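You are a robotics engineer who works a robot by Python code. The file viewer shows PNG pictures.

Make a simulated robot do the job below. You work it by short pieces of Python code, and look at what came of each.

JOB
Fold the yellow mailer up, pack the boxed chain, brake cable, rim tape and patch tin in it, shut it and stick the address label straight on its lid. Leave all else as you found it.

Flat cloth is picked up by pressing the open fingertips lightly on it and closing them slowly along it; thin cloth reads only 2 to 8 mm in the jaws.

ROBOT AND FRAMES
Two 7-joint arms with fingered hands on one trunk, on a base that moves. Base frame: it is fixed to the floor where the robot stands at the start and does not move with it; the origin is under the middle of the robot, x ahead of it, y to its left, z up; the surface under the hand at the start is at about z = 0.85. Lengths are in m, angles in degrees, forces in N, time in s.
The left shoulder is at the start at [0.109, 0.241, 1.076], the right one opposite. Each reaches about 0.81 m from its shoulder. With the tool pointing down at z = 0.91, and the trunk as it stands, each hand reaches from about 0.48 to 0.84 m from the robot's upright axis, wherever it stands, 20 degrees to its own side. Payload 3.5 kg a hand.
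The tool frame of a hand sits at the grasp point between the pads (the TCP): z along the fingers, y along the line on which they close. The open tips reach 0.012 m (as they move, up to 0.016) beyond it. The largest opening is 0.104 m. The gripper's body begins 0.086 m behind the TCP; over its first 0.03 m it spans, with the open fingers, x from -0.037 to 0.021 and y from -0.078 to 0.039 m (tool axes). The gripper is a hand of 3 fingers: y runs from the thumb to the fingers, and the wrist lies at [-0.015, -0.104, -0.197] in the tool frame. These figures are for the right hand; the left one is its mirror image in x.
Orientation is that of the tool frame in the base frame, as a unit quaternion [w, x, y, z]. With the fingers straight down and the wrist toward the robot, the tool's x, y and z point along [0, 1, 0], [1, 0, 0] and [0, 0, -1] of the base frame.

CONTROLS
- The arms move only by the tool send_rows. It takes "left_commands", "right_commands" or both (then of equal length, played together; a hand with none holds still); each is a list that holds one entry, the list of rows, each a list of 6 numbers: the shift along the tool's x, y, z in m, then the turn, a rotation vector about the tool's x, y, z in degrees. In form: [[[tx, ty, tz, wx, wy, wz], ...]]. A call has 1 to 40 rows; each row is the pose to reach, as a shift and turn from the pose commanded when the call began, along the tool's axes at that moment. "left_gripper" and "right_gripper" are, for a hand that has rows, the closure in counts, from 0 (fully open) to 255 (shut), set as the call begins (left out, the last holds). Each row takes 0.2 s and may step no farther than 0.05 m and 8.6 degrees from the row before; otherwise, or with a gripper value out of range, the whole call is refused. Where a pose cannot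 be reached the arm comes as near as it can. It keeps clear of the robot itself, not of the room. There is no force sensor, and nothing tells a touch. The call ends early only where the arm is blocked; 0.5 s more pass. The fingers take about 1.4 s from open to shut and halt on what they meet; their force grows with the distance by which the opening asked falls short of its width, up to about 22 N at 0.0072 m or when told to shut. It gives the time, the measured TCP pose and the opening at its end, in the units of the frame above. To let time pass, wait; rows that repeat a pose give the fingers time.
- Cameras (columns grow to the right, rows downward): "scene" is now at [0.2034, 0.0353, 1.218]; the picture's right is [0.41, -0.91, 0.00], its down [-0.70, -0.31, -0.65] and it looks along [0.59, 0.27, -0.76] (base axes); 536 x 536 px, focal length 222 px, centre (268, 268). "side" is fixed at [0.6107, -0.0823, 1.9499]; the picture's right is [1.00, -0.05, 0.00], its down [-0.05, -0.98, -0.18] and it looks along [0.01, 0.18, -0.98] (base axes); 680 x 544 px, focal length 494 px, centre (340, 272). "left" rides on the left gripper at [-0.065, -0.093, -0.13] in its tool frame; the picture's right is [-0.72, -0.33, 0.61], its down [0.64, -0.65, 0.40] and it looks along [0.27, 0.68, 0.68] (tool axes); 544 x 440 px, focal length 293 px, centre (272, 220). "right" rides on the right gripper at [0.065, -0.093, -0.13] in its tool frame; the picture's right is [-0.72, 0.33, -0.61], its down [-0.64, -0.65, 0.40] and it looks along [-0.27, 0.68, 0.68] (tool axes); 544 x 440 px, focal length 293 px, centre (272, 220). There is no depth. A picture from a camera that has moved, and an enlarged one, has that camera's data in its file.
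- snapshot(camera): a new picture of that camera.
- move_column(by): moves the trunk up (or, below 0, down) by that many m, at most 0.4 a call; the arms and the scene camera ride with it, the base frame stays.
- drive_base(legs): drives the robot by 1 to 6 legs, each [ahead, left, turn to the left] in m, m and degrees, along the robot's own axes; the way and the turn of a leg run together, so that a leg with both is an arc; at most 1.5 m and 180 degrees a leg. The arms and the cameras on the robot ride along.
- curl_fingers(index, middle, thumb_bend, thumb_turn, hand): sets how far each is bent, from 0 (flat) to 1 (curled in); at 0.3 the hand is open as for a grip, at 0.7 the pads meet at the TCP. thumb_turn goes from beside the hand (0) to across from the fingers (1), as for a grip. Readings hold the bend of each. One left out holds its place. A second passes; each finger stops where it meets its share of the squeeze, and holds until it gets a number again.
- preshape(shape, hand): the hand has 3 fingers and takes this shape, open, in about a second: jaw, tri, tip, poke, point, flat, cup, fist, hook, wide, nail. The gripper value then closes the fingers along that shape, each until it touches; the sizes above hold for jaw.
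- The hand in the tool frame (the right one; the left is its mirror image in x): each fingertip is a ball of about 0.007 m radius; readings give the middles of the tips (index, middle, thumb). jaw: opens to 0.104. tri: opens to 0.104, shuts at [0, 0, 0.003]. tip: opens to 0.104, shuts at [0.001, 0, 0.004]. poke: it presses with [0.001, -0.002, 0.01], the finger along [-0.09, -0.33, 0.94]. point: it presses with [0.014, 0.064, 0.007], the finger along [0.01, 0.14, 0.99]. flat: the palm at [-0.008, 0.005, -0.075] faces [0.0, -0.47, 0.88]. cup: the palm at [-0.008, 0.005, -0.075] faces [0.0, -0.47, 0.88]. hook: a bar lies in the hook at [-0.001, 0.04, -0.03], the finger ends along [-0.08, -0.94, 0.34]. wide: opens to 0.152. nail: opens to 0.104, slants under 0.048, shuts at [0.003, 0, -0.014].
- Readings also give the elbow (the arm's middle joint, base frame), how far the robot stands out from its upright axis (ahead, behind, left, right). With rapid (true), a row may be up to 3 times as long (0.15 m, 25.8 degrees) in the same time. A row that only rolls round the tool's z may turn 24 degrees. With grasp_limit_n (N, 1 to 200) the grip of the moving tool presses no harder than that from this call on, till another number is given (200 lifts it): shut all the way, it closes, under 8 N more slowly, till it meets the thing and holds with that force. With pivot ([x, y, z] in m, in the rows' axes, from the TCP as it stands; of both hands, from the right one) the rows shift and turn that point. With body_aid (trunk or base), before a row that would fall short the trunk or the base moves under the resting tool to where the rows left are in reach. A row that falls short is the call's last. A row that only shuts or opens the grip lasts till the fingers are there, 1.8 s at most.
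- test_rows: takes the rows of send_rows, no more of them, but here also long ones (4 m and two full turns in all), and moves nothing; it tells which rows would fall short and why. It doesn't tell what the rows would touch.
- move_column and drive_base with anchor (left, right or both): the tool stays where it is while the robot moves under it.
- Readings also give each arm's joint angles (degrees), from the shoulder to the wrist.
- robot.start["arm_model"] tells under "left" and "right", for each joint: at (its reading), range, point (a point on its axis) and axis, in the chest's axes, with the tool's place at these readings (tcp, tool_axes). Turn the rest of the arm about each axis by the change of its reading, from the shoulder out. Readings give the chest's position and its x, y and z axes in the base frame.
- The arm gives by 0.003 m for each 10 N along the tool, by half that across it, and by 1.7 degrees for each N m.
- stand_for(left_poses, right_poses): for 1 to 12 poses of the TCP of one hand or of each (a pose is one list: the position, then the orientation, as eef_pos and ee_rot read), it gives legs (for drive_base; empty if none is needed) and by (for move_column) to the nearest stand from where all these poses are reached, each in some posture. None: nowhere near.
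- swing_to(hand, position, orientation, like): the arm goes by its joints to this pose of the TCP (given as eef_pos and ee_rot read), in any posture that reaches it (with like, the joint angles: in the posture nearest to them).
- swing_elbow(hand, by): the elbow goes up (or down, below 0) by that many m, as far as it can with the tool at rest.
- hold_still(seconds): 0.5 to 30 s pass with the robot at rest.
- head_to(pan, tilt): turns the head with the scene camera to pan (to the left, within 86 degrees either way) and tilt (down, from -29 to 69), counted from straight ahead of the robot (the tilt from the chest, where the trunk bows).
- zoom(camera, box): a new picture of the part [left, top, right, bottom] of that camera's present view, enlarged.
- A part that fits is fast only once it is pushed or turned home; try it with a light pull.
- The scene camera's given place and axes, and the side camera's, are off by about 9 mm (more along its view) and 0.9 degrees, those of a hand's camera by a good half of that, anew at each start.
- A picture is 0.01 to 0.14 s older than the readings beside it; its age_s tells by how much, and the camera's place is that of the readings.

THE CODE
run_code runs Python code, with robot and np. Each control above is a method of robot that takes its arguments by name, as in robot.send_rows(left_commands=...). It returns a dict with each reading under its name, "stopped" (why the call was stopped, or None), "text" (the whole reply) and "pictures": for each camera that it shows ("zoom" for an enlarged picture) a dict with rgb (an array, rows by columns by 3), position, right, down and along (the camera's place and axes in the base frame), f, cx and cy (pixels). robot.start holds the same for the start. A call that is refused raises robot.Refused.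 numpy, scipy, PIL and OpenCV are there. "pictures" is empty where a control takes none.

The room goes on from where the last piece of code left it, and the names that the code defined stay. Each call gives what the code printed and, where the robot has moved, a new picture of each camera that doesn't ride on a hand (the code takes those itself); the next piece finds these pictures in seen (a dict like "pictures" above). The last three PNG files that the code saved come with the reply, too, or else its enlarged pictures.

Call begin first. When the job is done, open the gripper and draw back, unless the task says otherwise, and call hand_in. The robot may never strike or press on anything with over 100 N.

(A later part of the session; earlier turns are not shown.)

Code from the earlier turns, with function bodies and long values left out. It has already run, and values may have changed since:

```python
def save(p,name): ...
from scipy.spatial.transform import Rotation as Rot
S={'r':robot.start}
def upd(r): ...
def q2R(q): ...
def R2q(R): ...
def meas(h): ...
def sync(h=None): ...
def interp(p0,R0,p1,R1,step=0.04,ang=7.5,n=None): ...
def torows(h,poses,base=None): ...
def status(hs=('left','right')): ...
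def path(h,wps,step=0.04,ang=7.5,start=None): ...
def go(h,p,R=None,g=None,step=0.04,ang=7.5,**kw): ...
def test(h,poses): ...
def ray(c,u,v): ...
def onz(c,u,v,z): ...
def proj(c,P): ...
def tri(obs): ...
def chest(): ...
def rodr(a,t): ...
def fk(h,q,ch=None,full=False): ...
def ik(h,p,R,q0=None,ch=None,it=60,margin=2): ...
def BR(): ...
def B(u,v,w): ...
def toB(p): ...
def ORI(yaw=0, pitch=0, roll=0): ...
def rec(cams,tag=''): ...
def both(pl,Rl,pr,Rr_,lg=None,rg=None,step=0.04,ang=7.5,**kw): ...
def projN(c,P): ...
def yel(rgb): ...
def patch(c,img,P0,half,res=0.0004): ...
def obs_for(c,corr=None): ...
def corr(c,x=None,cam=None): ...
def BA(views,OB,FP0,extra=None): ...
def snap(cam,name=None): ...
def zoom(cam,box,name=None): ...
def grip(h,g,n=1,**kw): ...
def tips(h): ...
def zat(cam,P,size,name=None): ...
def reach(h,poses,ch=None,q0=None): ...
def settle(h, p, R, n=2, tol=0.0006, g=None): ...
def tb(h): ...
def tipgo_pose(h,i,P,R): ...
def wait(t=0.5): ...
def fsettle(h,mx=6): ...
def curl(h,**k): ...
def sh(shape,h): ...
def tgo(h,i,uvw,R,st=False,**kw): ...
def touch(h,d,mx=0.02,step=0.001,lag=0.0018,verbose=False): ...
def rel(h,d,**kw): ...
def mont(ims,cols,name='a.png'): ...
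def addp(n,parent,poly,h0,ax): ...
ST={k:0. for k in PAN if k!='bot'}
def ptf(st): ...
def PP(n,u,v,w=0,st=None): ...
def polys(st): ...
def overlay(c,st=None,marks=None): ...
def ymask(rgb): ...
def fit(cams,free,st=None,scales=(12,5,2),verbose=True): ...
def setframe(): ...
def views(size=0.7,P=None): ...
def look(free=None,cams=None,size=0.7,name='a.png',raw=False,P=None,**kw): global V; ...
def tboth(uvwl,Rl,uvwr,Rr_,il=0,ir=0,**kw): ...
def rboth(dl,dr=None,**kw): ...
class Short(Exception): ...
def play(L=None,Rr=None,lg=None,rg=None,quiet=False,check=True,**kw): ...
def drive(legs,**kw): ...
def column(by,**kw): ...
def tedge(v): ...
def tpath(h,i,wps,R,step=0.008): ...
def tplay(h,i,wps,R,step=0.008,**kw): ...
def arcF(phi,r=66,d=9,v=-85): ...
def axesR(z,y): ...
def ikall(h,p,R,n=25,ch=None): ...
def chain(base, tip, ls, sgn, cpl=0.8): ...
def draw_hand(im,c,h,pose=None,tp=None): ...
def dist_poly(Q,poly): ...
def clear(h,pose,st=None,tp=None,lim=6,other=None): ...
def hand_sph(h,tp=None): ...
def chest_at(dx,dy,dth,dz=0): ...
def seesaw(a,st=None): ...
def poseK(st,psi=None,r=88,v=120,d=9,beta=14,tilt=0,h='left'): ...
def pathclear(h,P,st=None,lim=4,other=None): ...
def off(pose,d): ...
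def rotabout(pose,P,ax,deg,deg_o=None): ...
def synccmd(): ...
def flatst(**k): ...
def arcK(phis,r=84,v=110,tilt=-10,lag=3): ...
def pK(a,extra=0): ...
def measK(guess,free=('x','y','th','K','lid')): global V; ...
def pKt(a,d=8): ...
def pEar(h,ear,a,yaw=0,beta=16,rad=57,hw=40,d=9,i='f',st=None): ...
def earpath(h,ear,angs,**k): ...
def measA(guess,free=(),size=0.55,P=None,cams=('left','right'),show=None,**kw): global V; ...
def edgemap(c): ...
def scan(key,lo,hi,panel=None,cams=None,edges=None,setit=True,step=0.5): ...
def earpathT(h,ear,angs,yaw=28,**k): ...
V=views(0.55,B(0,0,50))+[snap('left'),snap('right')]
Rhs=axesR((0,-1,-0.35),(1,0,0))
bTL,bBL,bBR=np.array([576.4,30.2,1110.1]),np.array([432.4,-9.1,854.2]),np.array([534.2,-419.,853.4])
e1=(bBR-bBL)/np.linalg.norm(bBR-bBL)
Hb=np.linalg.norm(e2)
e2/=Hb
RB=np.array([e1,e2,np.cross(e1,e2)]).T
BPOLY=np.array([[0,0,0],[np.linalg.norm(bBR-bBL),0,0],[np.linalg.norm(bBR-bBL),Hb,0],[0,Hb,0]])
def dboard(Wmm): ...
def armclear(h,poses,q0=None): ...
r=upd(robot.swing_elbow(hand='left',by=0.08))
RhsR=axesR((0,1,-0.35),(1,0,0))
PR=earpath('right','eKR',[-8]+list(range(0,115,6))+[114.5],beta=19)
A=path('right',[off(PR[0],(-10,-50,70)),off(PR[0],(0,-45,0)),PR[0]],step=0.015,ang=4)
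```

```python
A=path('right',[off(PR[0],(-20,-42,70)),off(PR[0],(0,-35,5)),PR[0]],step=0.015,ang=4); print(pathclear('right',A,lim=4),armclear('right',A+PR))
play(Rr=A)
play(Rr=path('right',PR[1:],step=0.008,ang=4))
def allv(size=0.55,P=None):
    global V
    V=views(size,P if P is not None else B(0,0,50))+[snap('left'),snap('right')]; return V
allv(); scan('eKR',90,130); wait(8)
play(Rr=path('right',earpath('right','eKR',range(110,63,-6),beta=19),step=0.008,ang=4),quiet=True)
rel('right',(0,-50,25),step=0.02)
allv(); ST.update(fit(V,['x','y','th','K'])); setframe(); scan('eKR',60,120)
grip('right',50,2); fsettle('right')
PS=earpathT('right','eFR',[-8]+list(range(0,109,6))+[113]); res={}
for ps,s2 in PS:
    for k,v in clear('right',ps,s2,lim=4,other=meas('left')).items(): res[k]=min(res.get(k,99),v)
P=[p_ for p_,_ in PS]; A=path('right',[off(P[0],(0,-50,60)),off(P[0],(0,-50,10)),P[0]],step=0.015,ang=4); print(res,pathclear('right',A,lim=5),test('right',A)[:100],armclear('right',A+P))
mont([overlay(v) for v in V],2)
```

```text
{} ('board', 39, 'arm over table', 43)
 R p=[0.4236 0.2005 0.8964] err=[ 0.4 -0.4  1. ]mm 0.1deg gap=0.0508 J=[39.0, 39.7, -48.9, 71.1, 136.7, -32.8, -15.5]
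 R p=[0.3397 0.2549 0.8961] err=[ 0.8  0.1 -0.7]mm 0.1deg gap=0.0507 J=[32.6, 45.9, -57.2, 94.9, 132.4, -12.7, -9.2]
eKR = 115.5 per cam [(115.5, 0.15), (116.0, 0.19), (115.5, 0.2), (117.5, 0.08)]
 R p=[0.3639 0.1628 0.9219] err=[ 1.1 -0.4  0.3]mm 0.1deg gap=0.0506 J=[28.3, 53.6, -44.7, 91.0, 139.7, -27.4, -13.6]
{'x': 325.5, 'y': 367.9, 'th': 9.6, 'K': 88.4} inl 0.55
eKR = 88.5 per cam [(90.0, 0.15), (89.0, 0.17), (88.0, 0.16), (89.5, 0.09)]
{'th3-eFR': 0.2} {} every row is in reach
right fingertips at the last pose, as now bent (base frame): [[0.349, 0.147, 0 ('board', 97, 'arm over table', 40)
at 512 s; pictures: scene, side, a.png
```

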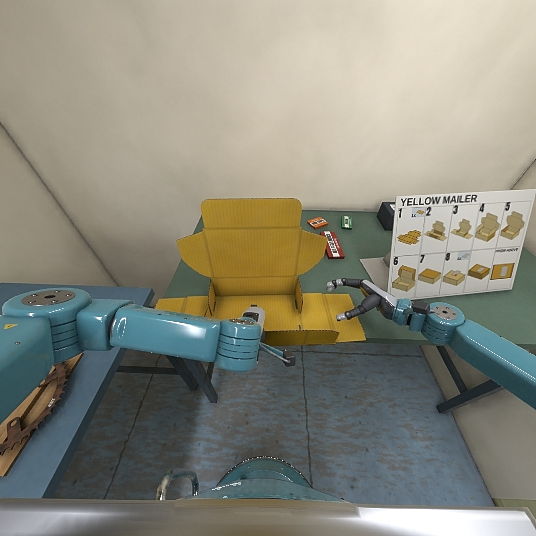

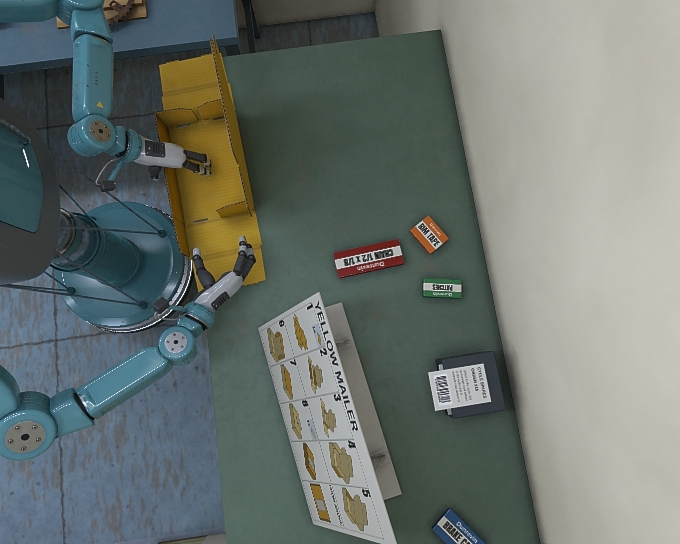

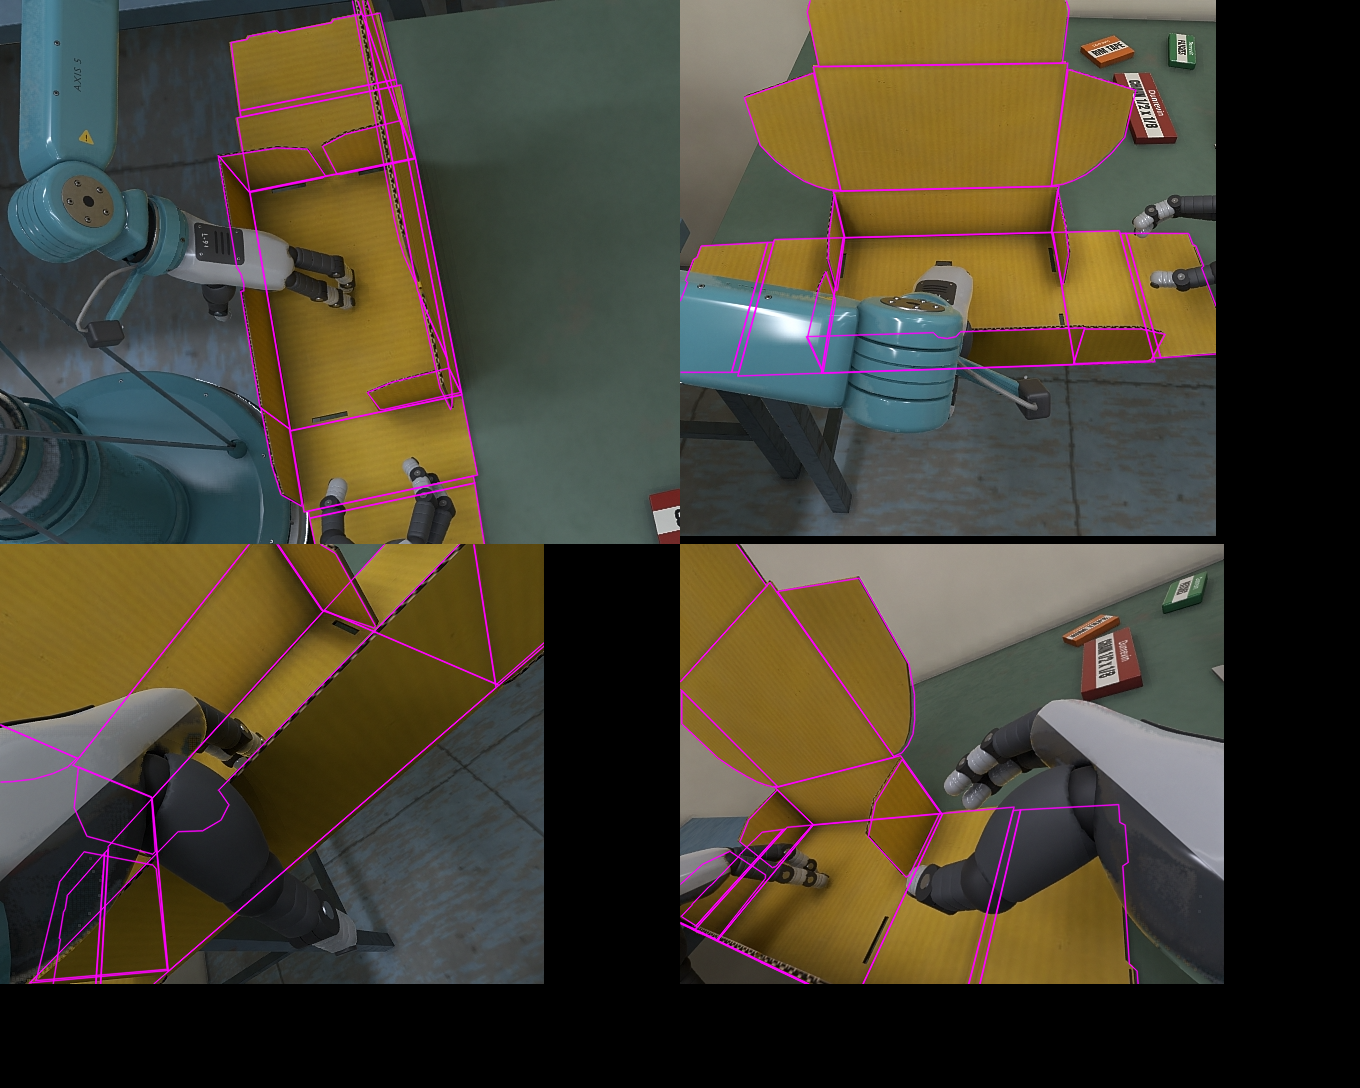

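```python
play(Rr=A); play(Rr=path('right',P[1:],step=0.008,ang=4))
allv(); scan('eFR',90,130); wait(8)
play(Rr=path('right',[p_ for p_,_ in earpathT('right','eFR',range(108,63,-6))],step=0.008,ang=4),quiet=True)
rel('right',(0,-50,40),step=0.02)
allv(); ST.update(fit(V,['x','y','th','K'])); setframe(); scan('F',84,96,cams=V[:2]); scan('eFR',60,120); scan('eKR',60,120); print('edge',tedge(200),tedge(-200))
mont([overlay(v) for v in V[:2]]+[V[2],V[3]],2)
```

```text
R p=[0.3015 0.1568 0.8928] err=[ 0.8 -0.2  0.4]mm 0.2deg gap=0.0857 J=[-3.8, 52.9, -33.2, 116.8, 130.6, 15.7, -13.0]
 R p=[0.3625 0.2365 0.8961] err=[ 0.8 -0.4  1.1]mm 0.2deg gap=0.0848 J=[22.5, 44.2, -54.7, 107.7, 145.1, 25.0, -23.1]
eFR = 115.5 per cam [(114.0, 0.16), (114.5, 0.12), (116.5, 0.11), (116.0, 0.14)]
 R p=[0.3696 0.1431 0.9352] err=[-0.1  1.6  0.5]mm 0.1deg gap=0.0839 J=[18.0, 60.5, -45.6, 112.8, 145.5, 16.1, -13.3]
{'x': 324.9, 'y': 367.8, 'th': 9.5, 'K': 88.3} inl 0.59
F = 88.5 per cam [(88.0, 0.2), (89.0, 0.08)]
eFR = 91.5 per cam [(89.5, 0.22), (91.5, 0.14), (92.0, 0.13), (76.0, 0.06)]
eKR = 89.0 per cam [(89.5, 0.15), (89.0, 0.18), (88.0, 0.17), (89.5, 0.16)]
edge -28.870901125419802 -59.634745356423934
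at 533 s; pictures: scene, side, a.png
```

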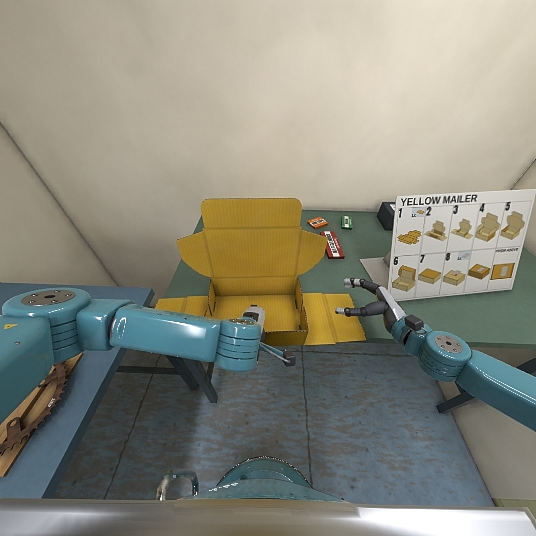

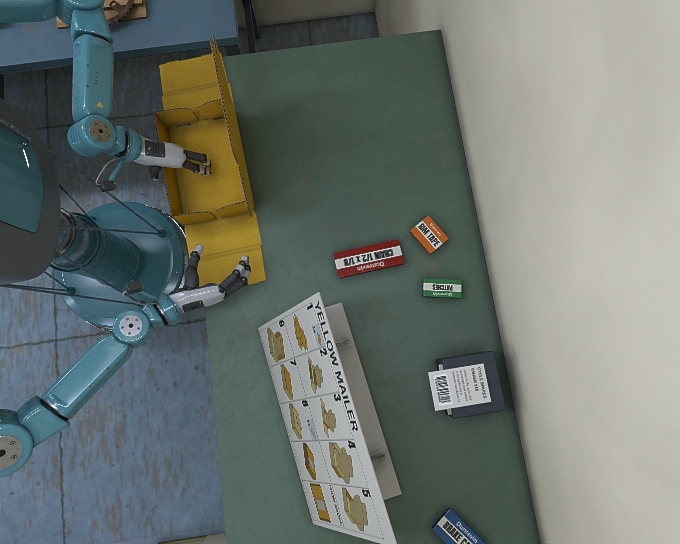

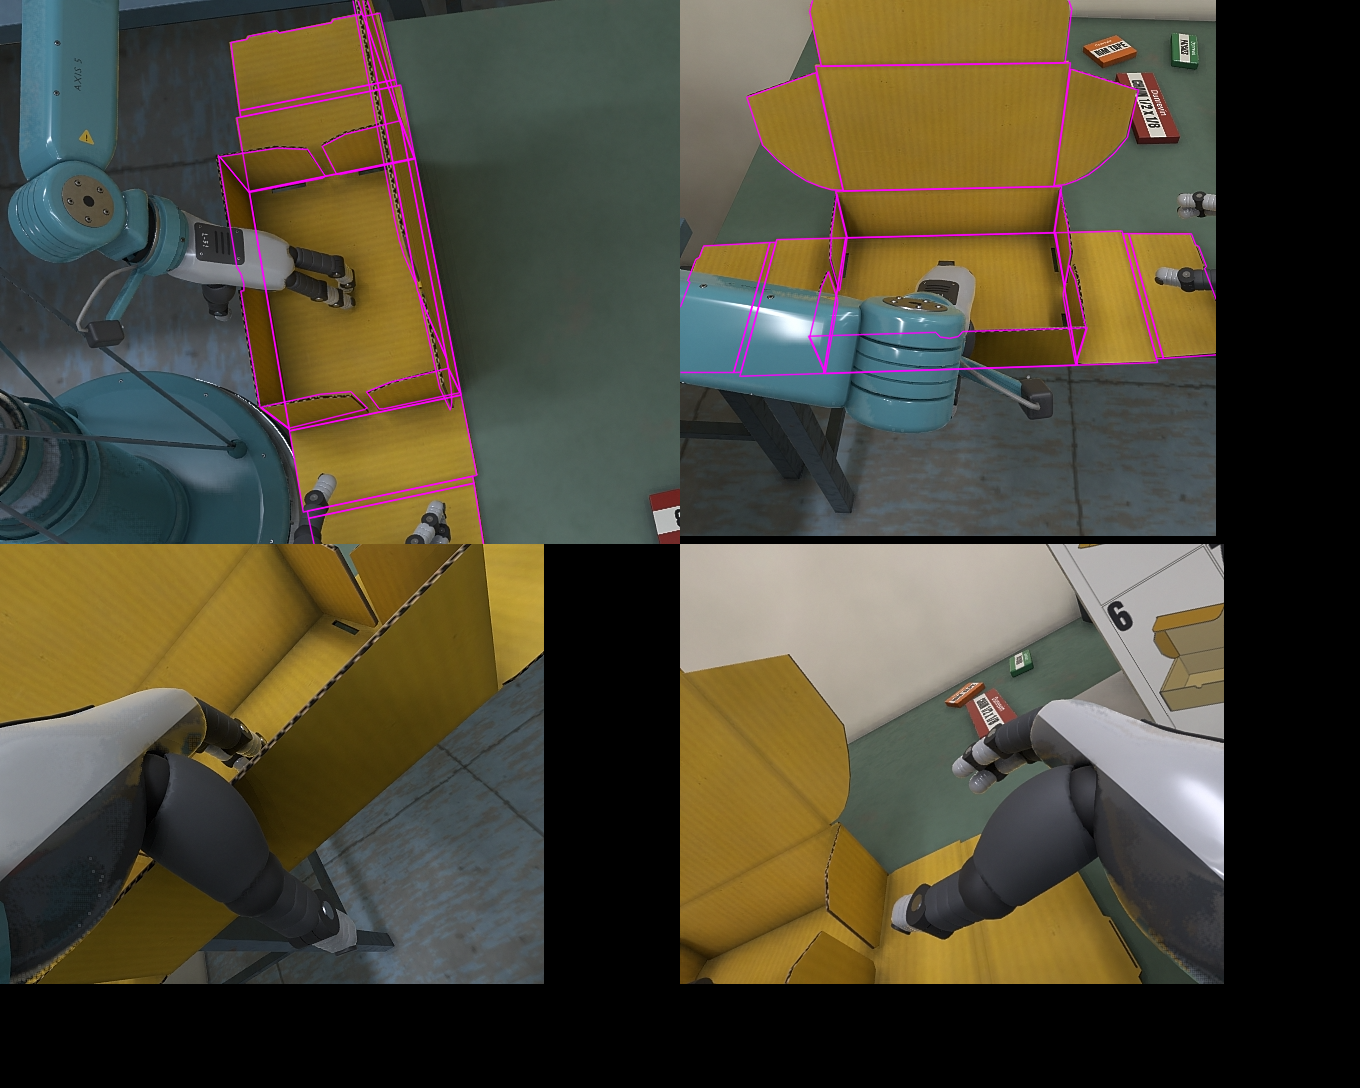

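```python
ST['eFR']=90.5
rel('right',(-110,-20,20))
sh('point','right'); curl('right',index=0.0)
tp=np.array(S['r']['right_fingertips']); fd=tp[0]-np.array([0.011,0.026,-0.071]); print(np.linalg.norm(fd),fd/np.linalg.norm(fd))
def stickR(h,head,slope,roll):
    # finger direction: heading (toward the box middle +), slope down; roll 0 = palm down, 90 = thumb up
    s=1 if h=='right' else -1; t=np.array(S['r'][h+'_fingertips'][0]); f=t-np.array([s*0.011,0.026,-0.071]); f[0]=0; f/=np.linalg.norm(f)
    A=np.array([[1,0,0],np.cross(f,[1,0,0]),f]).T   # x, dorsal, finger in tool axes
    Wm=ORI(0,90,0)
    return BR()@Rot.from_euler('z',s*head,degrees=True).as_matrix()@Rot.from_euler('y',slope,degrees=True).as_matrix()@Rot.from_euler('x',s*roll,degrees=True).as_matrix()@BR().T@Wm@A.T
def pSide(h,a,R,rad=64,u=-72,d=9.5):
    n='SR' if h=='right' else 'SL'; s=-1 if h=='right' else 1; s2=dict(ST); s2[n]=a
    return tipgo_pose(h,0,PP(n,u,s*(124.5+rad),-d,s2),R),s2
for head,slope,roll in ((15,8,60),(25,8,60),(25,8,30),(25,8,85),(35,8,60)):
    R=stickR('right',head,slope,roll); print(head,slope,roll,np.round(BR().T@R@fd/np.linalg.norm(fd),2))
    for a in (0,45,90):
        ps,s2=pSide('right',a,R); print('   ',a,clear('right',ps,s2,lim=4,other=meas('left')),reach('right',[ps]))
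zat('scene',meas('right')[0],0.35,'a.png');
```

```text
R p=[0.2637 0.1028 0.9562] err=[-0.8 -0.8  1.5]mm 0.2deg gap=0.084 J=[-26.4, 70.7, -14.5, 130.3, 117.8, 20.2, 10.0]
right [0.08, 1.0, 0.98, 0.87] [[0.0109, 0.0875, -0.0156], [-0.0096, -0.0074, -0.0587], [0.0186, 0.0315, -0.0267]]
0.08277330487542466 [-0.0012  0.743   0.6693]
15 8 60 [ 0.96  0.26 -0.14]
    0 {'idx2-SR': -4.8, 'idx3-SR': -4.8, 'idx2-spR': 1.4, 'idx3-spR': 1.4} (np.float64(0.1), array([-15.,  42., -39., 108.,  77.,  20.,   8.]), array([-505., -433.,  151.]))
    45 {'idx2-SR': 2.6, 'idx3-SR': 0.2} (np.float64(0.0), array([-14.,  47., -41., 120., 102.,  24., -16.]), array([-498., -453.,  166.]))
    90 {'idx3-eFR': 2.3, 'idx3-SR': 0.2} (np.float64(0.0), array([ -7.,  45., -51., 125., 117.,  32., -33.]), array([-476., -444.,  152.]))
25 8 60 [ 0.9   0.42 -0.14]
    0 {'idx2-SR': -5.5, 'idx3-SR': -5.5, 'idx2-spR': -1.2, 'idx3-spR': -1.2} (np.float64(0.1), array([ -4.,  52., -50., 105.,  62.,  22.,  31.]), array([-461., -474.,  180.]))
    45 {'idx2-SR': 4.0, 'idx3-SR': 0.2} (np.float64(0.0), array([-13.,  51., -37., 117.,  77.,  12.,  13.]), array([-490., -473.,  184.]))
    90 {'idx3-eFR': 2.3, 'idx3-SR': 0.2} (np.float64(0.1), array([ -6.,  51., -47., 124., 113.,  19., -25.]), array([-467., -470.,  176.]))
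25 8 30 [ 0.9   0.42 -0.14]
    0 {'idx2-SR': -7.2, 'idx3-SR': -7.2, 'idx2-spR': 0.2, 'idx3-spR': 0.2} (np.float64(0.1), array([-10.,  50., -40., 107.,  72.,  15., -10.]), array([-481., -468.,  177.]))
    45 {'idx2-SR': 0.9, 'idx3-SR': 0.2, 'idx2-spR': 3.1, 'idx3-spR': 3.1} (np.float64(0.0), array([ -9.,  57., -42., 119., 105.,  18., -40.]), array([-471., -490.,  200.]))
    90 {'idx3-eFR': 2.3, 'idx3-SR': 0.2} (np.float64(0.1), array([  2.,  57., -56., 126., 124.,  28., -59.]), array([-441., -488.,  194.]))
25 8 85 [ 0.9   0.42 -0.14]
    0 {'idx2-SR': -3.0, 'idx3-SR': -3.0, 'idx2-spR': -0.3, 'idx3-spR': -0.3} (np.float64(0.0), array([-25.,  16.,  -4., 104., 115., -32., -24.]), array([-564., -324.,  118.]))
    45 {'idx3-SR': 0.2} (np.float64(0.0), array([-28.,  24.,  -9., 117., 109., -21., -12.]), array([-569., -359.,  134.]))
    90 {'idx3-eFR': 2.3, 'idx3-SR': 0.2} (np.float64(0.1), array([-17.,  40., -32., 123., 102.,   6.,   2.]), array([-516., -428.,  150.]))
35 8 60 [ 0.81  0.57 -0.14]
    0 {'idx2-SR': -5.6, 'idx3-SR': -5.6, 'idx2-spR': -3.6, 'idx3-spR': -3.6, 'idx2-IR': 0.6, 'idx3-IR': 2.3} (np.float64(0.2), array([ 14.,  60., -69., 100.,  49.,  28.,  51.]), array([-412., -499.,  209.]))
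    45 {'idx3-SR': 0.2} (np.float64(0.0), array([-22.,  34.,  -9., 113., 111., -27., -30.]), array([-535., -411.,  146.]))
    90 {'idx3-eFR': 2.3, 'idx3-SR': 0.2} (np.float64(0.1), array([-16.,  44., -25., 120., 100.,  -9., -14.]), array([-503., -447.,  162.]))
at 544 s; pictures: scene, side, a.png
```

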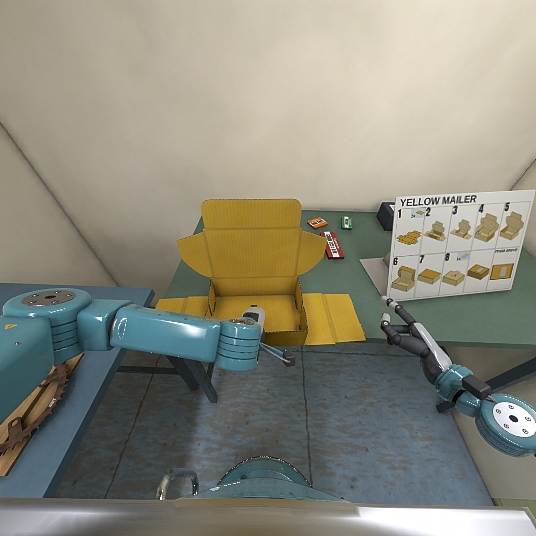

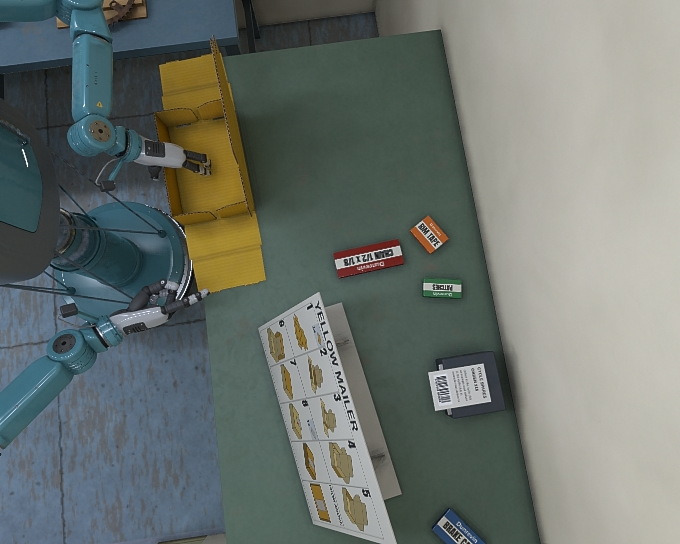

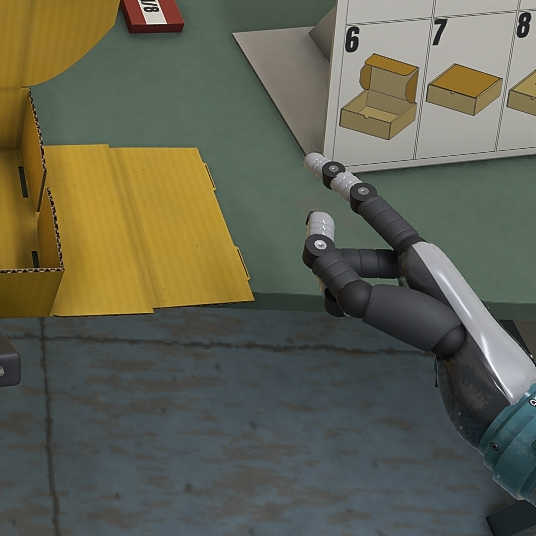

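```python
RS=stickR('right',12,0,85)
for a in (0,30,60,90):
    ps,s2=pSide('right',a,RS,d=10.5-a/90); print('   ',a,clear('right',ps,s2,lim=4,other=meas('left')))
p0=pSide('right',0,RS,d=15)[0]
A=path('right',[off(p0,(-35,-20,90)),off(p0,(-30,0,0)),p0],step=0.015,ang=5); print(pathclear('right',A,lim=4),test('right',A)[:200])
play(Rr=A); print(tb('right')[0])
play(Rr=path('right',[pSide('right',a,RS,d=10.5-a/90)[0] for a in range(0,46,5)],step=0.006))
ST['SR']=43; allv(0.6); ST.update(fit(V,['x','y','th','SR','rol'])); status()
mont([overlay(v) for v in V[:2]]+[V[2],V[3]],2)
```

```text
0 {'idx2-SR': 0.7, 'idx3-SR': 0.5}
    30 {'idx3-SR': 0.9}
    60 {'idx3-SR': 0.5}
    90 {'idx3-eFR': 2.3, 'idx3-SR': 0.2}
{} every row is in reach
right fingertips at the last pose, as now bent (base frame): [[0.29, 0.158, 0.839], [0.183, 0.162, 0.814], [0.228, 0.18, 0.842]]
 R p=[0.2096 0.2151 0.8203] err=[0.6 0.9 0.3]mm 0.1deg gap=0.0512 J=[-9.6, 36.0, -46.0, 96.0, 52.7, 36.5, 52.0]
[ -68.2 -199.8  -11.3]
 R p=[0.2028 0.2371 0.8722] err=[ 0.8 -0.   0.3]mm 0.3deg gap=0.0506 J=[-16.8, 33.7, -38.5, 109.8, 59.0, 26.4, 39.6]
{'x': 325.2, 'y': 367.6, 'th': 9.5, 'SR': 42.9, 'rol': -0.2} inl 0.55
 L p=[0.262  0.3554 0.8626] err=[ 1.5 -0.6  6.6]mm 1.6deg gap=0.0976 J=[68.0, 21.0, -97.2, 115.3, 20.4, -90.4, 96.5]
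 R p=[0.2028 0.2371 0.8722] err=[ 0.8 -0.   0.3]mm 0.3deg gap=0.0506 J=[-16.8, 33.7, -38.5, 109.8, 59.0, 26.4, 39.6]
at 554 s; pictures: scene, side, a.png
```

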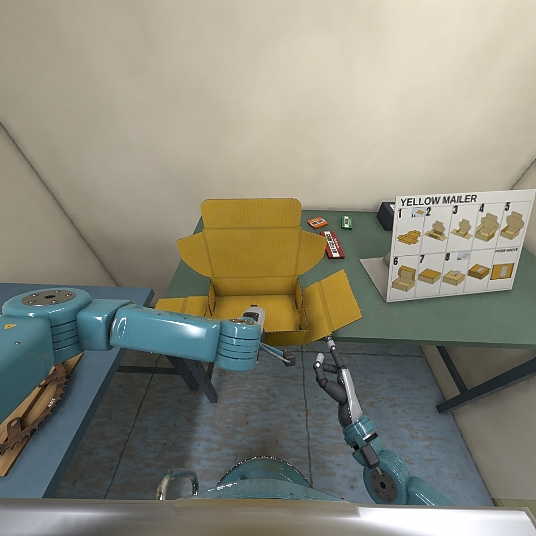

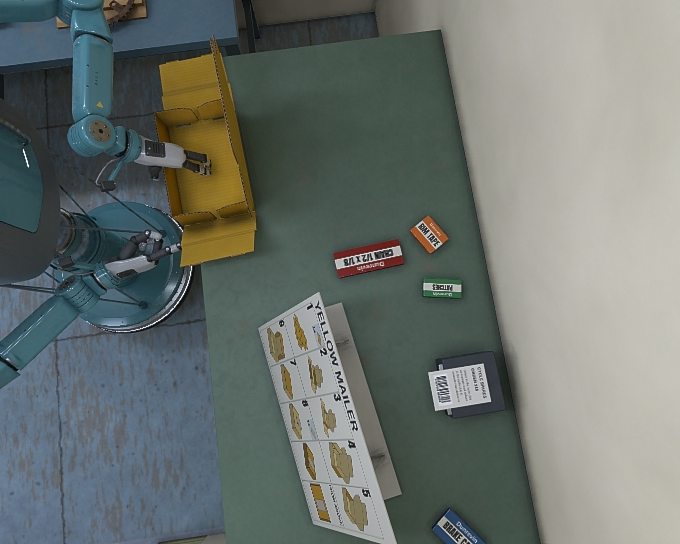

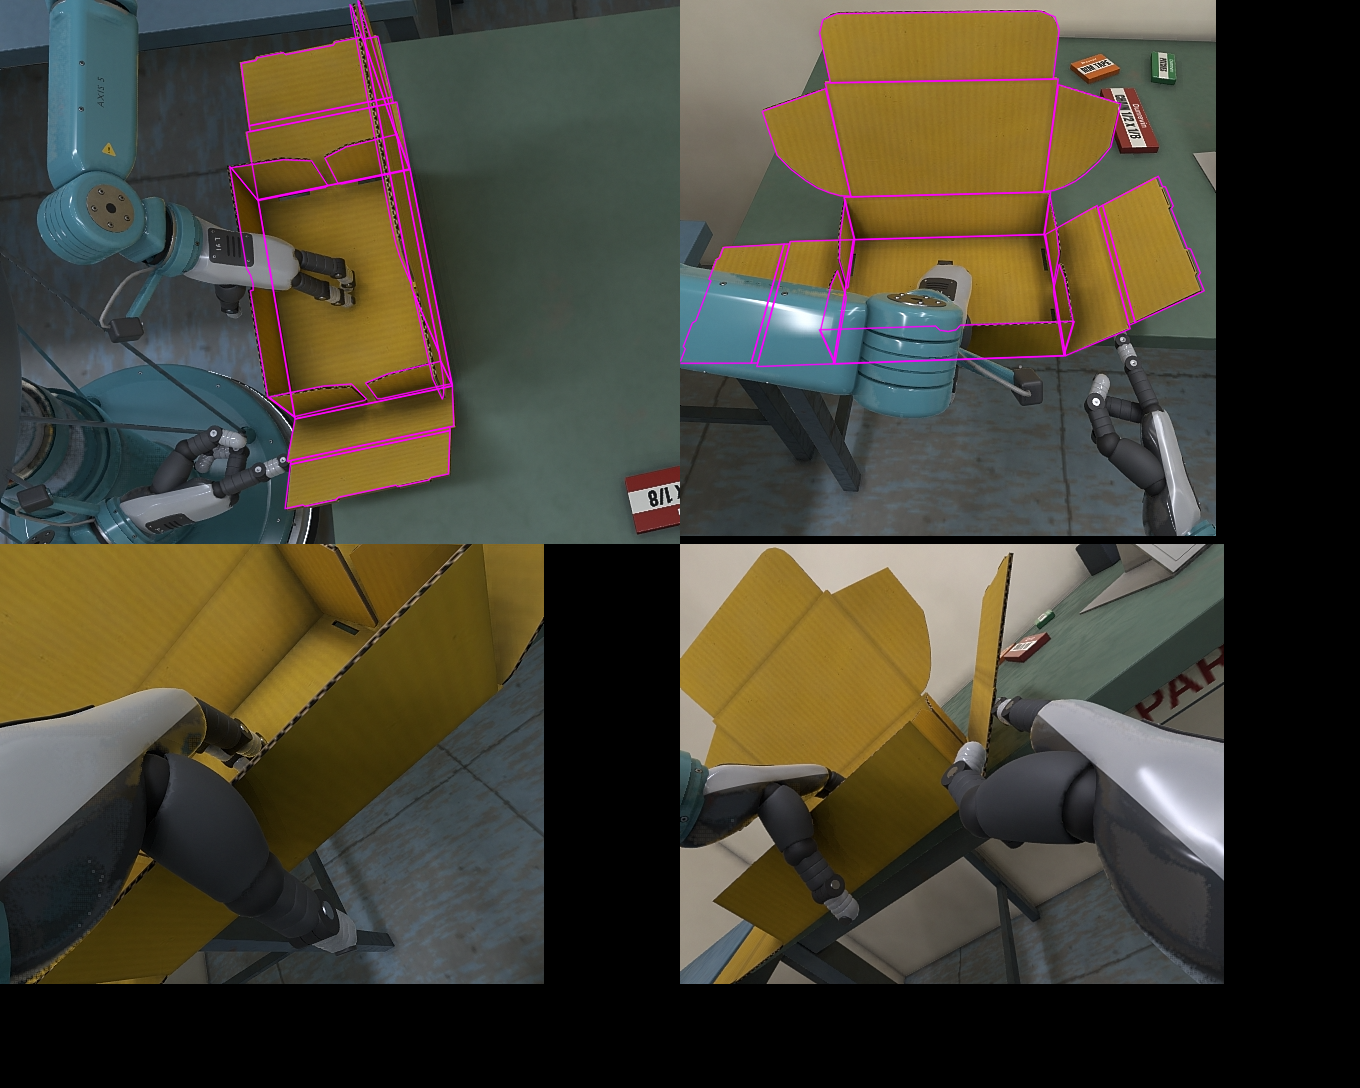

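```python
play(Rr=path('right',[pSide('right',a,RS,d=9.7,u=max(-72,min(-62,-72+(a-45)*0.7)))[0] for a in list(range(50,88,5))+[88,90]],step=0.006))
ST['SR']=88; allv(0.6); ST.update(fit(V,['x','y','th','SR','K'])); status(); scan('SR',70,100,panel='IR')
mont([overlay(v) for v in V[:2]]+[V[2],V[3]],2,'b.png')
wait(10)
play(Rr=path('right',[pSide('right',a,RS,d=9.7,u=-62)[0] for a in range(85,49,-5)],step=0.006),quiet=True); rel('right',(-50,-10,0),quiet=True)
ST['SR']=62; allv(0.6); ST.update(fit(V,['x','y','th','SR','K'])); setframe()
mont([overlay(v) for v in V[:2]],2,'a.png')
```

```text
R p=[0.2059 0.2799 0.8988] err=[ 0.6 -0.1  0.9]mm 0.3deg gap=0.051 J=[-19.3, 22.9, -34.1, 114.1, 62.1, 16.3, 27.4]
{'x': 325.8, 'y': 367.2, 'th': 9.7, 'SR': 86.8, 'K': 88.0} inl 0.57
 L p=[0.262  0.3554 0.8625] err=[ 1.5 -0.6  6.5]mm 1.6deg gap=0.0975 J=[68.0, 21.0, -97.3, 115.2, 20.4, -90.3, 96.4]
 R p=[0.2059 0.2799 0.8988] err=[ 0.6 -0.1  0.9]mm 0.3deg gap=0.051 J=[-19.3, 22.9, -34.1, 114.1, 62.1, 16.3, 27.4]
SR = 86.0 per cam [(87.5, 0.18), (86.5, 0.12), (70.0, 0.0), (86.0, 0.3)]
{'x': 324.2, 'y': 368.2, 'th': 9.4, 'SR': 63.5, 'K': 87.8} inl 0.42
at 573 s; pictures: scene, side, b.png, a.png
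```

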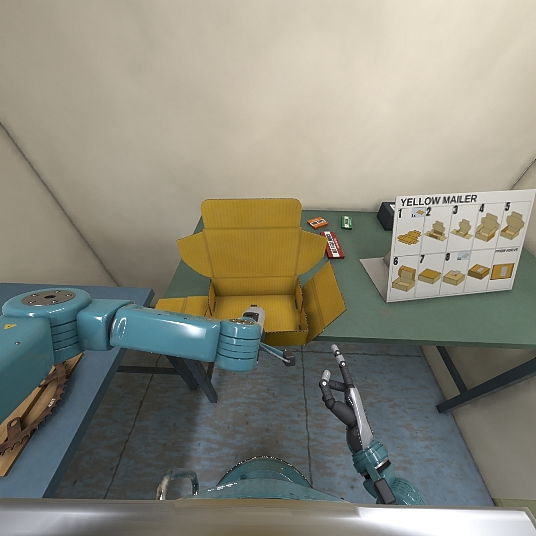

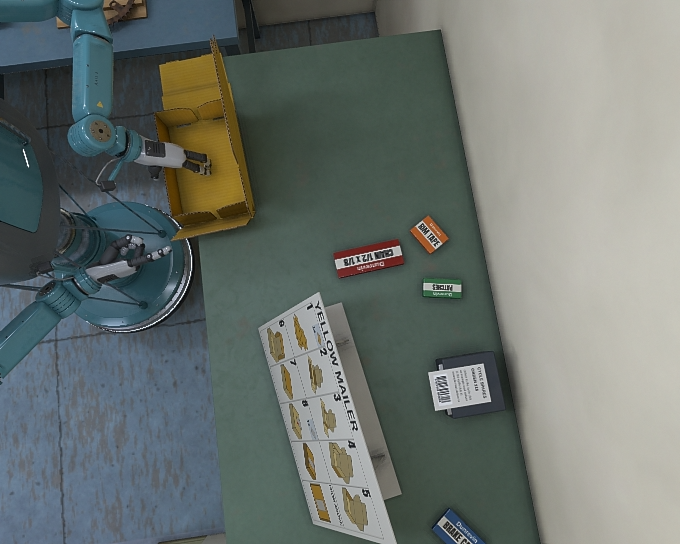

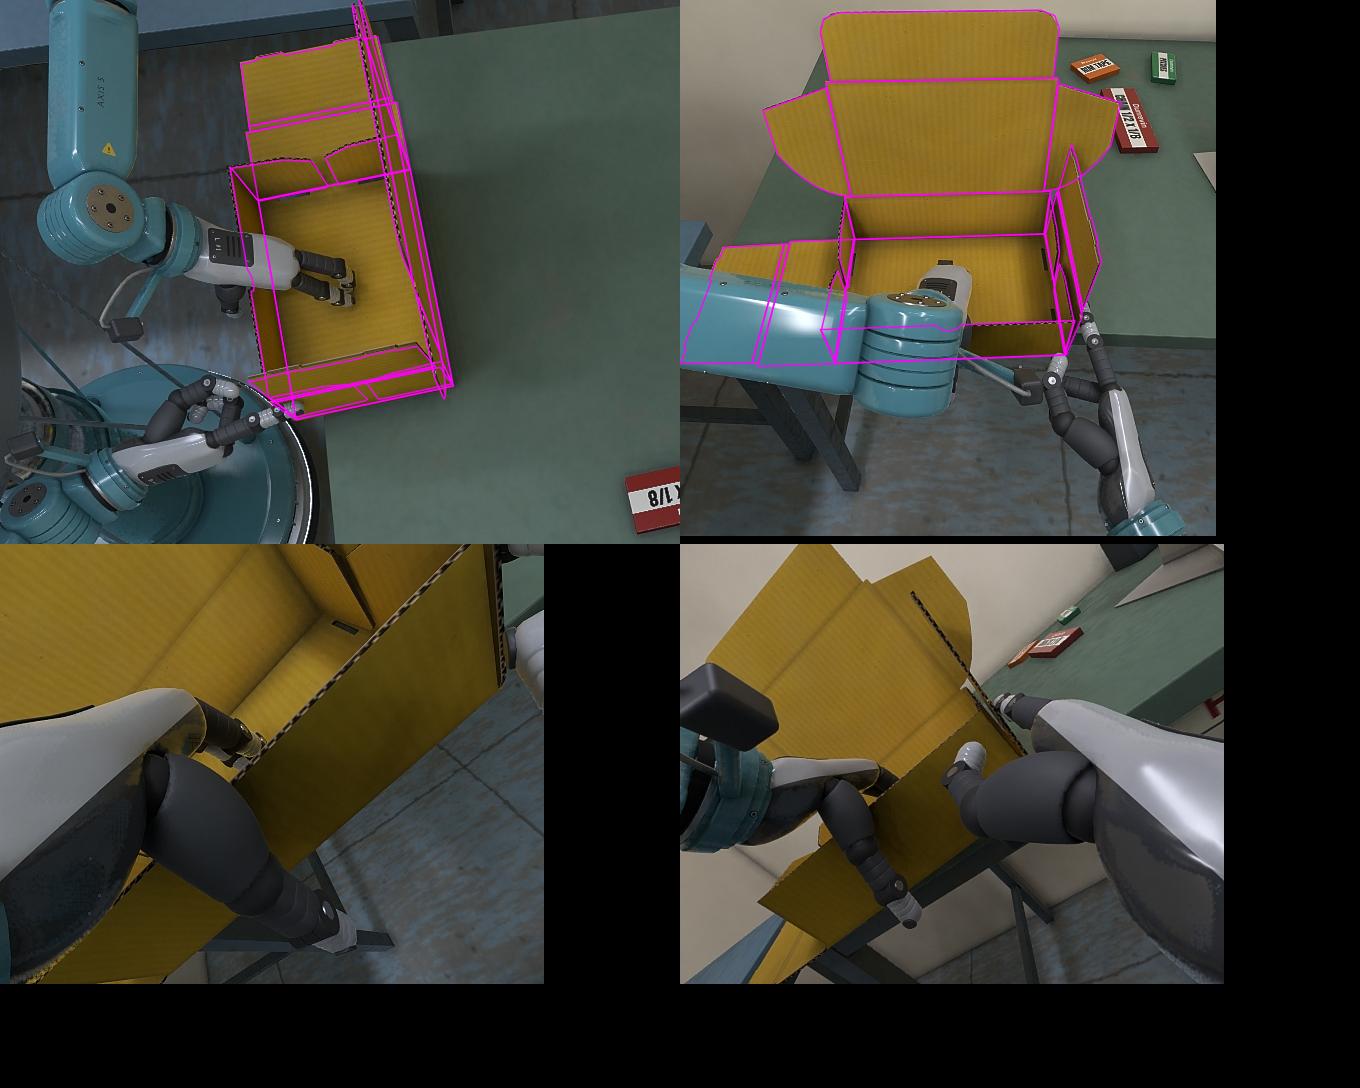

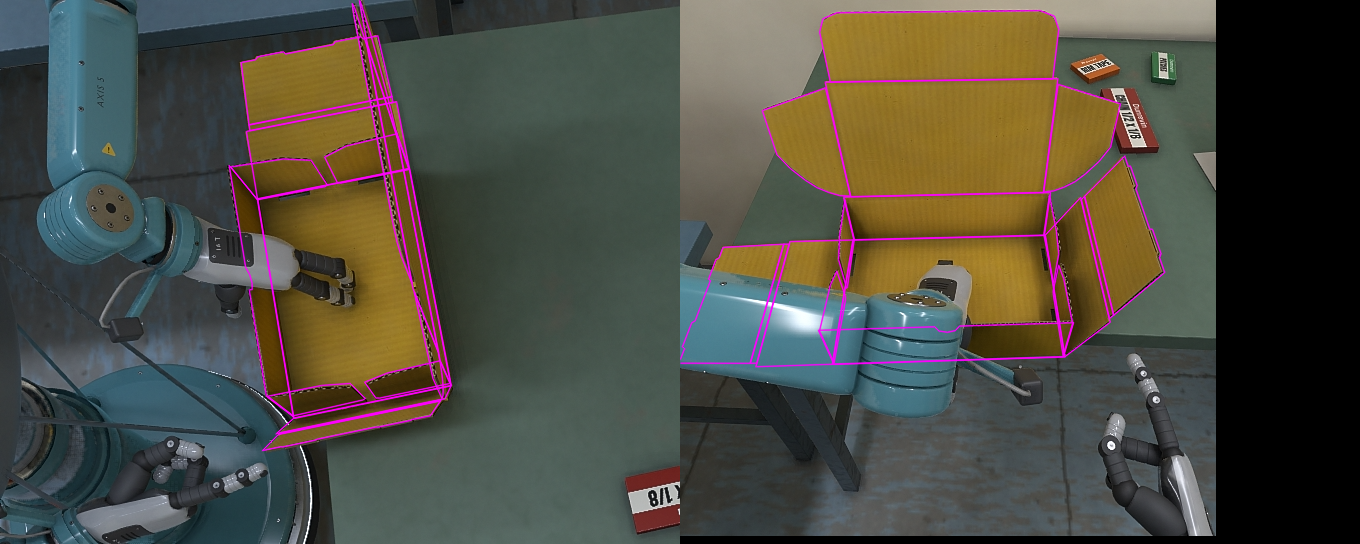

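```python
BLUE=np.array([[391,706,0],[-700,588,0],[-700,1300,0],[330,1300,0.]]); RING=np.array([[170,775,0],[-60,748,0],[-80,1000,0],[150,1000,0.]])
print([np.round(onz(snap('side'),u,v,0.85),3) for u,v in ((0,71),(237,36),(56,27),(147,18))])
def dblue(Wmm):
    Wmm=np.atleast_2d(Wmm); return np.minimum(dist_poly(Wmm-[0,0,851],BLUE),dist_poly(Wmm-[0,0,890],RING))
def blueclear(poses,q0=None):
    q=q0; m=1e9
    for p,R in poses:
        q,ep,er,P=ik('left',p,R,q); n,Ps,r=hand_sph('left')
        pts_=np.array([P[3]+(P[5]-P[3])*t for t in np.linspace(0,1,7)])*1000
        m=min(m,(dblue(pts_)-50).min(),(dblue((Ps@R.T+p)*1000)-r*1000).min())
    return 'blue',round(m),np.round(q)
rel('left',(0,0,25),step=0.008,quiet=True); rel('left',(0,0,110),quiet=True); go('left',B(-130,170,170),ORI(-40))
drive([[-0.04,0,0]])
sh('point','left'); curl('left',index=0.0)
sh('jaw','right'); grip('right',0,2)
A=path('right',[(B(-120,-230,190),RhsR),(B(-80,-200,230),ORI(80)),(B(-66,-60,170),ORI(5)),(B(-66,0,135),ORI(5))],step=0.03); print(len(A),pathclear('right',A,lim=12),test('right',A[:40])[:200])
for head,slope,roll in ((0,10,60),(-10,10,60),(-10,10,30),(0,12,20),(5,15,40)):
    R=stickR('left',head,slope,roll); print(head,slope,roll)
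    for a in (0,45,90):
        ps,s2=pSide('left',a,R,d=12,u=-70); print('   ',a,clear('left',ps,s2,lim=3),blueclear([ps]))
```

```text
[array([-0.187,  0.644,  0.85 ]), array([0.391, 0.71 , 0.85 ]), array([-0.057,  0.757,  0.85 ]), array([0.168, 0.771, 0.85 ])]
Traceback (most recent call last):
  File "code77", line 13, in <module>
    rel('left',(0,0,25),step=0.008,quiet=True); rel('left',(0,0,110),quiet=True); go('left',B(-130,170,170),ORI(-40))
                                                                                  ~~^^^^^^^^^^^^^^^^^^^^^^^^^^^^^^^^^
  File "code3", line 52, in go
    return play(L=P,lg=g,**kw) if h=='left' else play(Rr=P,rg=g,**kw)
           ~~~~^^^^^^^^^^^^^^^
  File "code29", line 15, in play
    if not t.startswith('every row is in reach') : raise Short(t)
                                                   ^^^^^^^^^^^^^^
Short: left hand would fall short: row 3, 4, 5 (row 3: joint 4 at its end (1 is at the shoulder); short by 0.013 m and 2.0 degrees; the last pose is in reach with the trunk moved by 0.1 m; with body_aid the robot looks for a place from which the rows are in reach)
left fingertips at the last pose, as now bent (base frame): [[0.216, 0.48, 1.017], [0.225, 0.495, 1.016], [0.117, 0.546, 1.019]]
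at 578 s; pictures: scene, side
```

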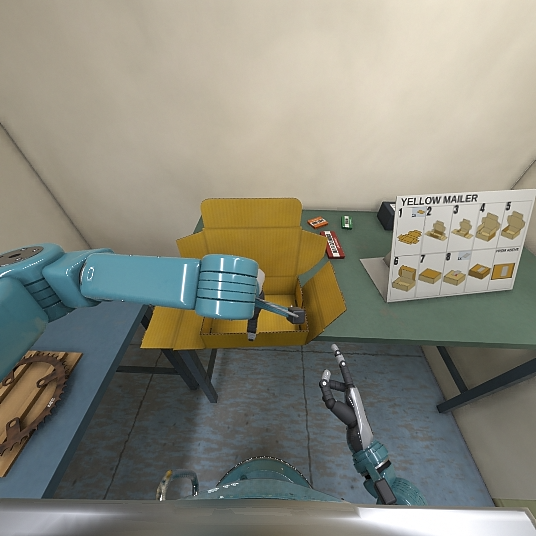

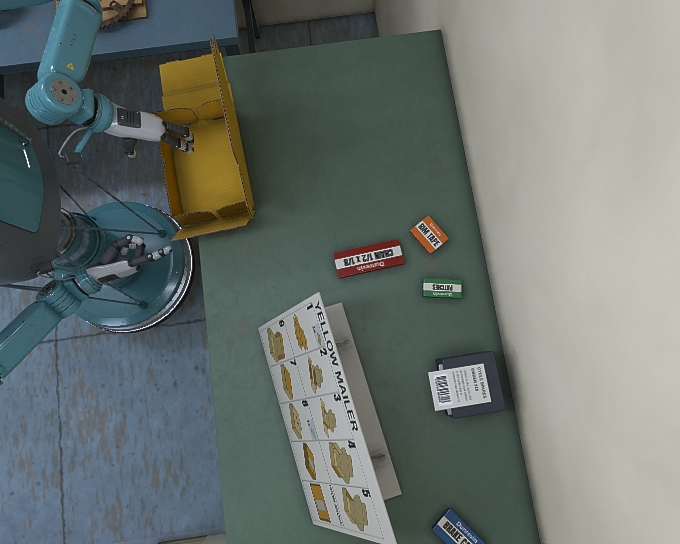

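```python
drive([[-0.07,-0.04,0]])
go('left',B(-110,170,170),ORI(-40))
sh('point','left'); curl('left',index=0.0)
sh('jaw','right'); grip('right',0,2)
A=path('right',[(B(-130,-250,200),RhsR),(B(-100,-200,230),ORI(80)),(B(-90,-80,190),ORI(5))],step=0.03); print(len(A),pathclear('right',A,lim=12,other=meas('left')),test('right',A[:40])[:200])
for head,slope,roll in ((0,10,60),(-10,10,60),(-10,10,30),(0,12,20),(5,15,40)):
    R=stickR('left',head,slope,roll); print(head,slope,roll)
    for a in (0,45,90):
        ps,s2=pSide('left',a,R,d=12,u=-70); print('   ',a,clear('left',ps,s2,lim=3),blueclear([ps]))
```

```text
base [-0.2111, 0.235, 6.8] None stands [0.488, 0.24, 0.381, 0.483]
 L p=[0.1871 0.5174 1.0195] err=[-0.9 -0.7 -0.5]mm 0.0deg gap=0.0975 J=[80.6, 73.2, -75.4, 128.5, 74.1, -57.2, 20.7]
left [0.01, 1.0, 0.98, 0.87] [[-0.0117, 0.0962, -0.0256], [0.0109, -0.0089, -0.0577], [-0.0176, 0.0307, -0.0266]]
32 {} every row is in reach
right fingertips at the last pose, as now bent (base frame): [[0.303, 0.294, 1.037], [0.308, 0.278, 1.036], [0.191, 0.259, 1.039]]
0 10 60
    0 {'idx2-SL': -2.4, 'idx3-SL': -2.4} ('blue', 45, array([ -8.,  48., -40., 109., -68., -28., 169.]))
    45 {'idx2-SL': 1.9, 'idx3-SL': 1.9} ('blue', 81, array([  6.,  59., -58., 120., -55., -42., 166.]))
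    90 {'idx3-SL': 2.7} ('blue', 104, array([ 11.,  55., -62., 126., -46., -49., 154.]))
-10 10 60
    0 {'idx2-SL': -2.2, 'idx3-SL': -2.2} ('blue', 60, array([  5.,  48., -59., 110., -59., -50., 168.]))
    45 {'idx2-SL': 0.2, 'idx3-SL': 0.2} ('blue', 89, array([ 13.,  53., -67., 121., -51., -58., 162.]))
    90 {'idx3-SL': 2.7} ('blue', 98, array([ 16.,  47., -68., 126., -46., -65., 152.]))
-10 10 30
    0 {'idx2-SL': -4.0, 'idx3-SL': -4.0} ('blue', 78, array([ 21.,  53., -77., 115., -43., -64., 138.]))
    45 {'idx2-SL': -2.3, 'idx3-SL': -2.3} ('blue', 109, array([ 27.,  56., -80., 125., -37., -71., 133.]))
    90 {'idx2-SL': 2.3, 'idx3-SL': 2.3} ('blue', 111, array([ 29.,  50., -81., 129., -33., -79., 125.]))
0 12 20
    0 {'idx2-SL': -5.1, 'idx3-SL': -5.1} ('blue', 76, array([ 24.,  62., -79., 117., -40., -54., 128.]))
    45 {'idx2-SL': -1.8, 'idx3-SL': -1.8} ('blue', 115, array([ 31.,  65., -82., 127., -32., -60., 122.]))
    90 {'idx3-SL': 2.7} ('blue', 135, array([ 34.,  60., -82., 133., -27., -69., 114.]))
5 15 40
    0 {'idx2-SL': -5.3, 'idx3-SL': -5.3} ('blue', 61, array([ 13.,  64., -65., 115., -45., -37., 146.]))
    45 {'idx2-SL': 0.0, 'idx3-SL': 0.0} ('blue', 103, array([ 23.,  69., -73., 126., -36., -43., 142.]))
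    90 {'idx3-SL': 2.7} ('blue', 135, array([ 27.,  64., -75., 132., -27., -52., 132.]))
at 594 s; pictures: scene, side
```

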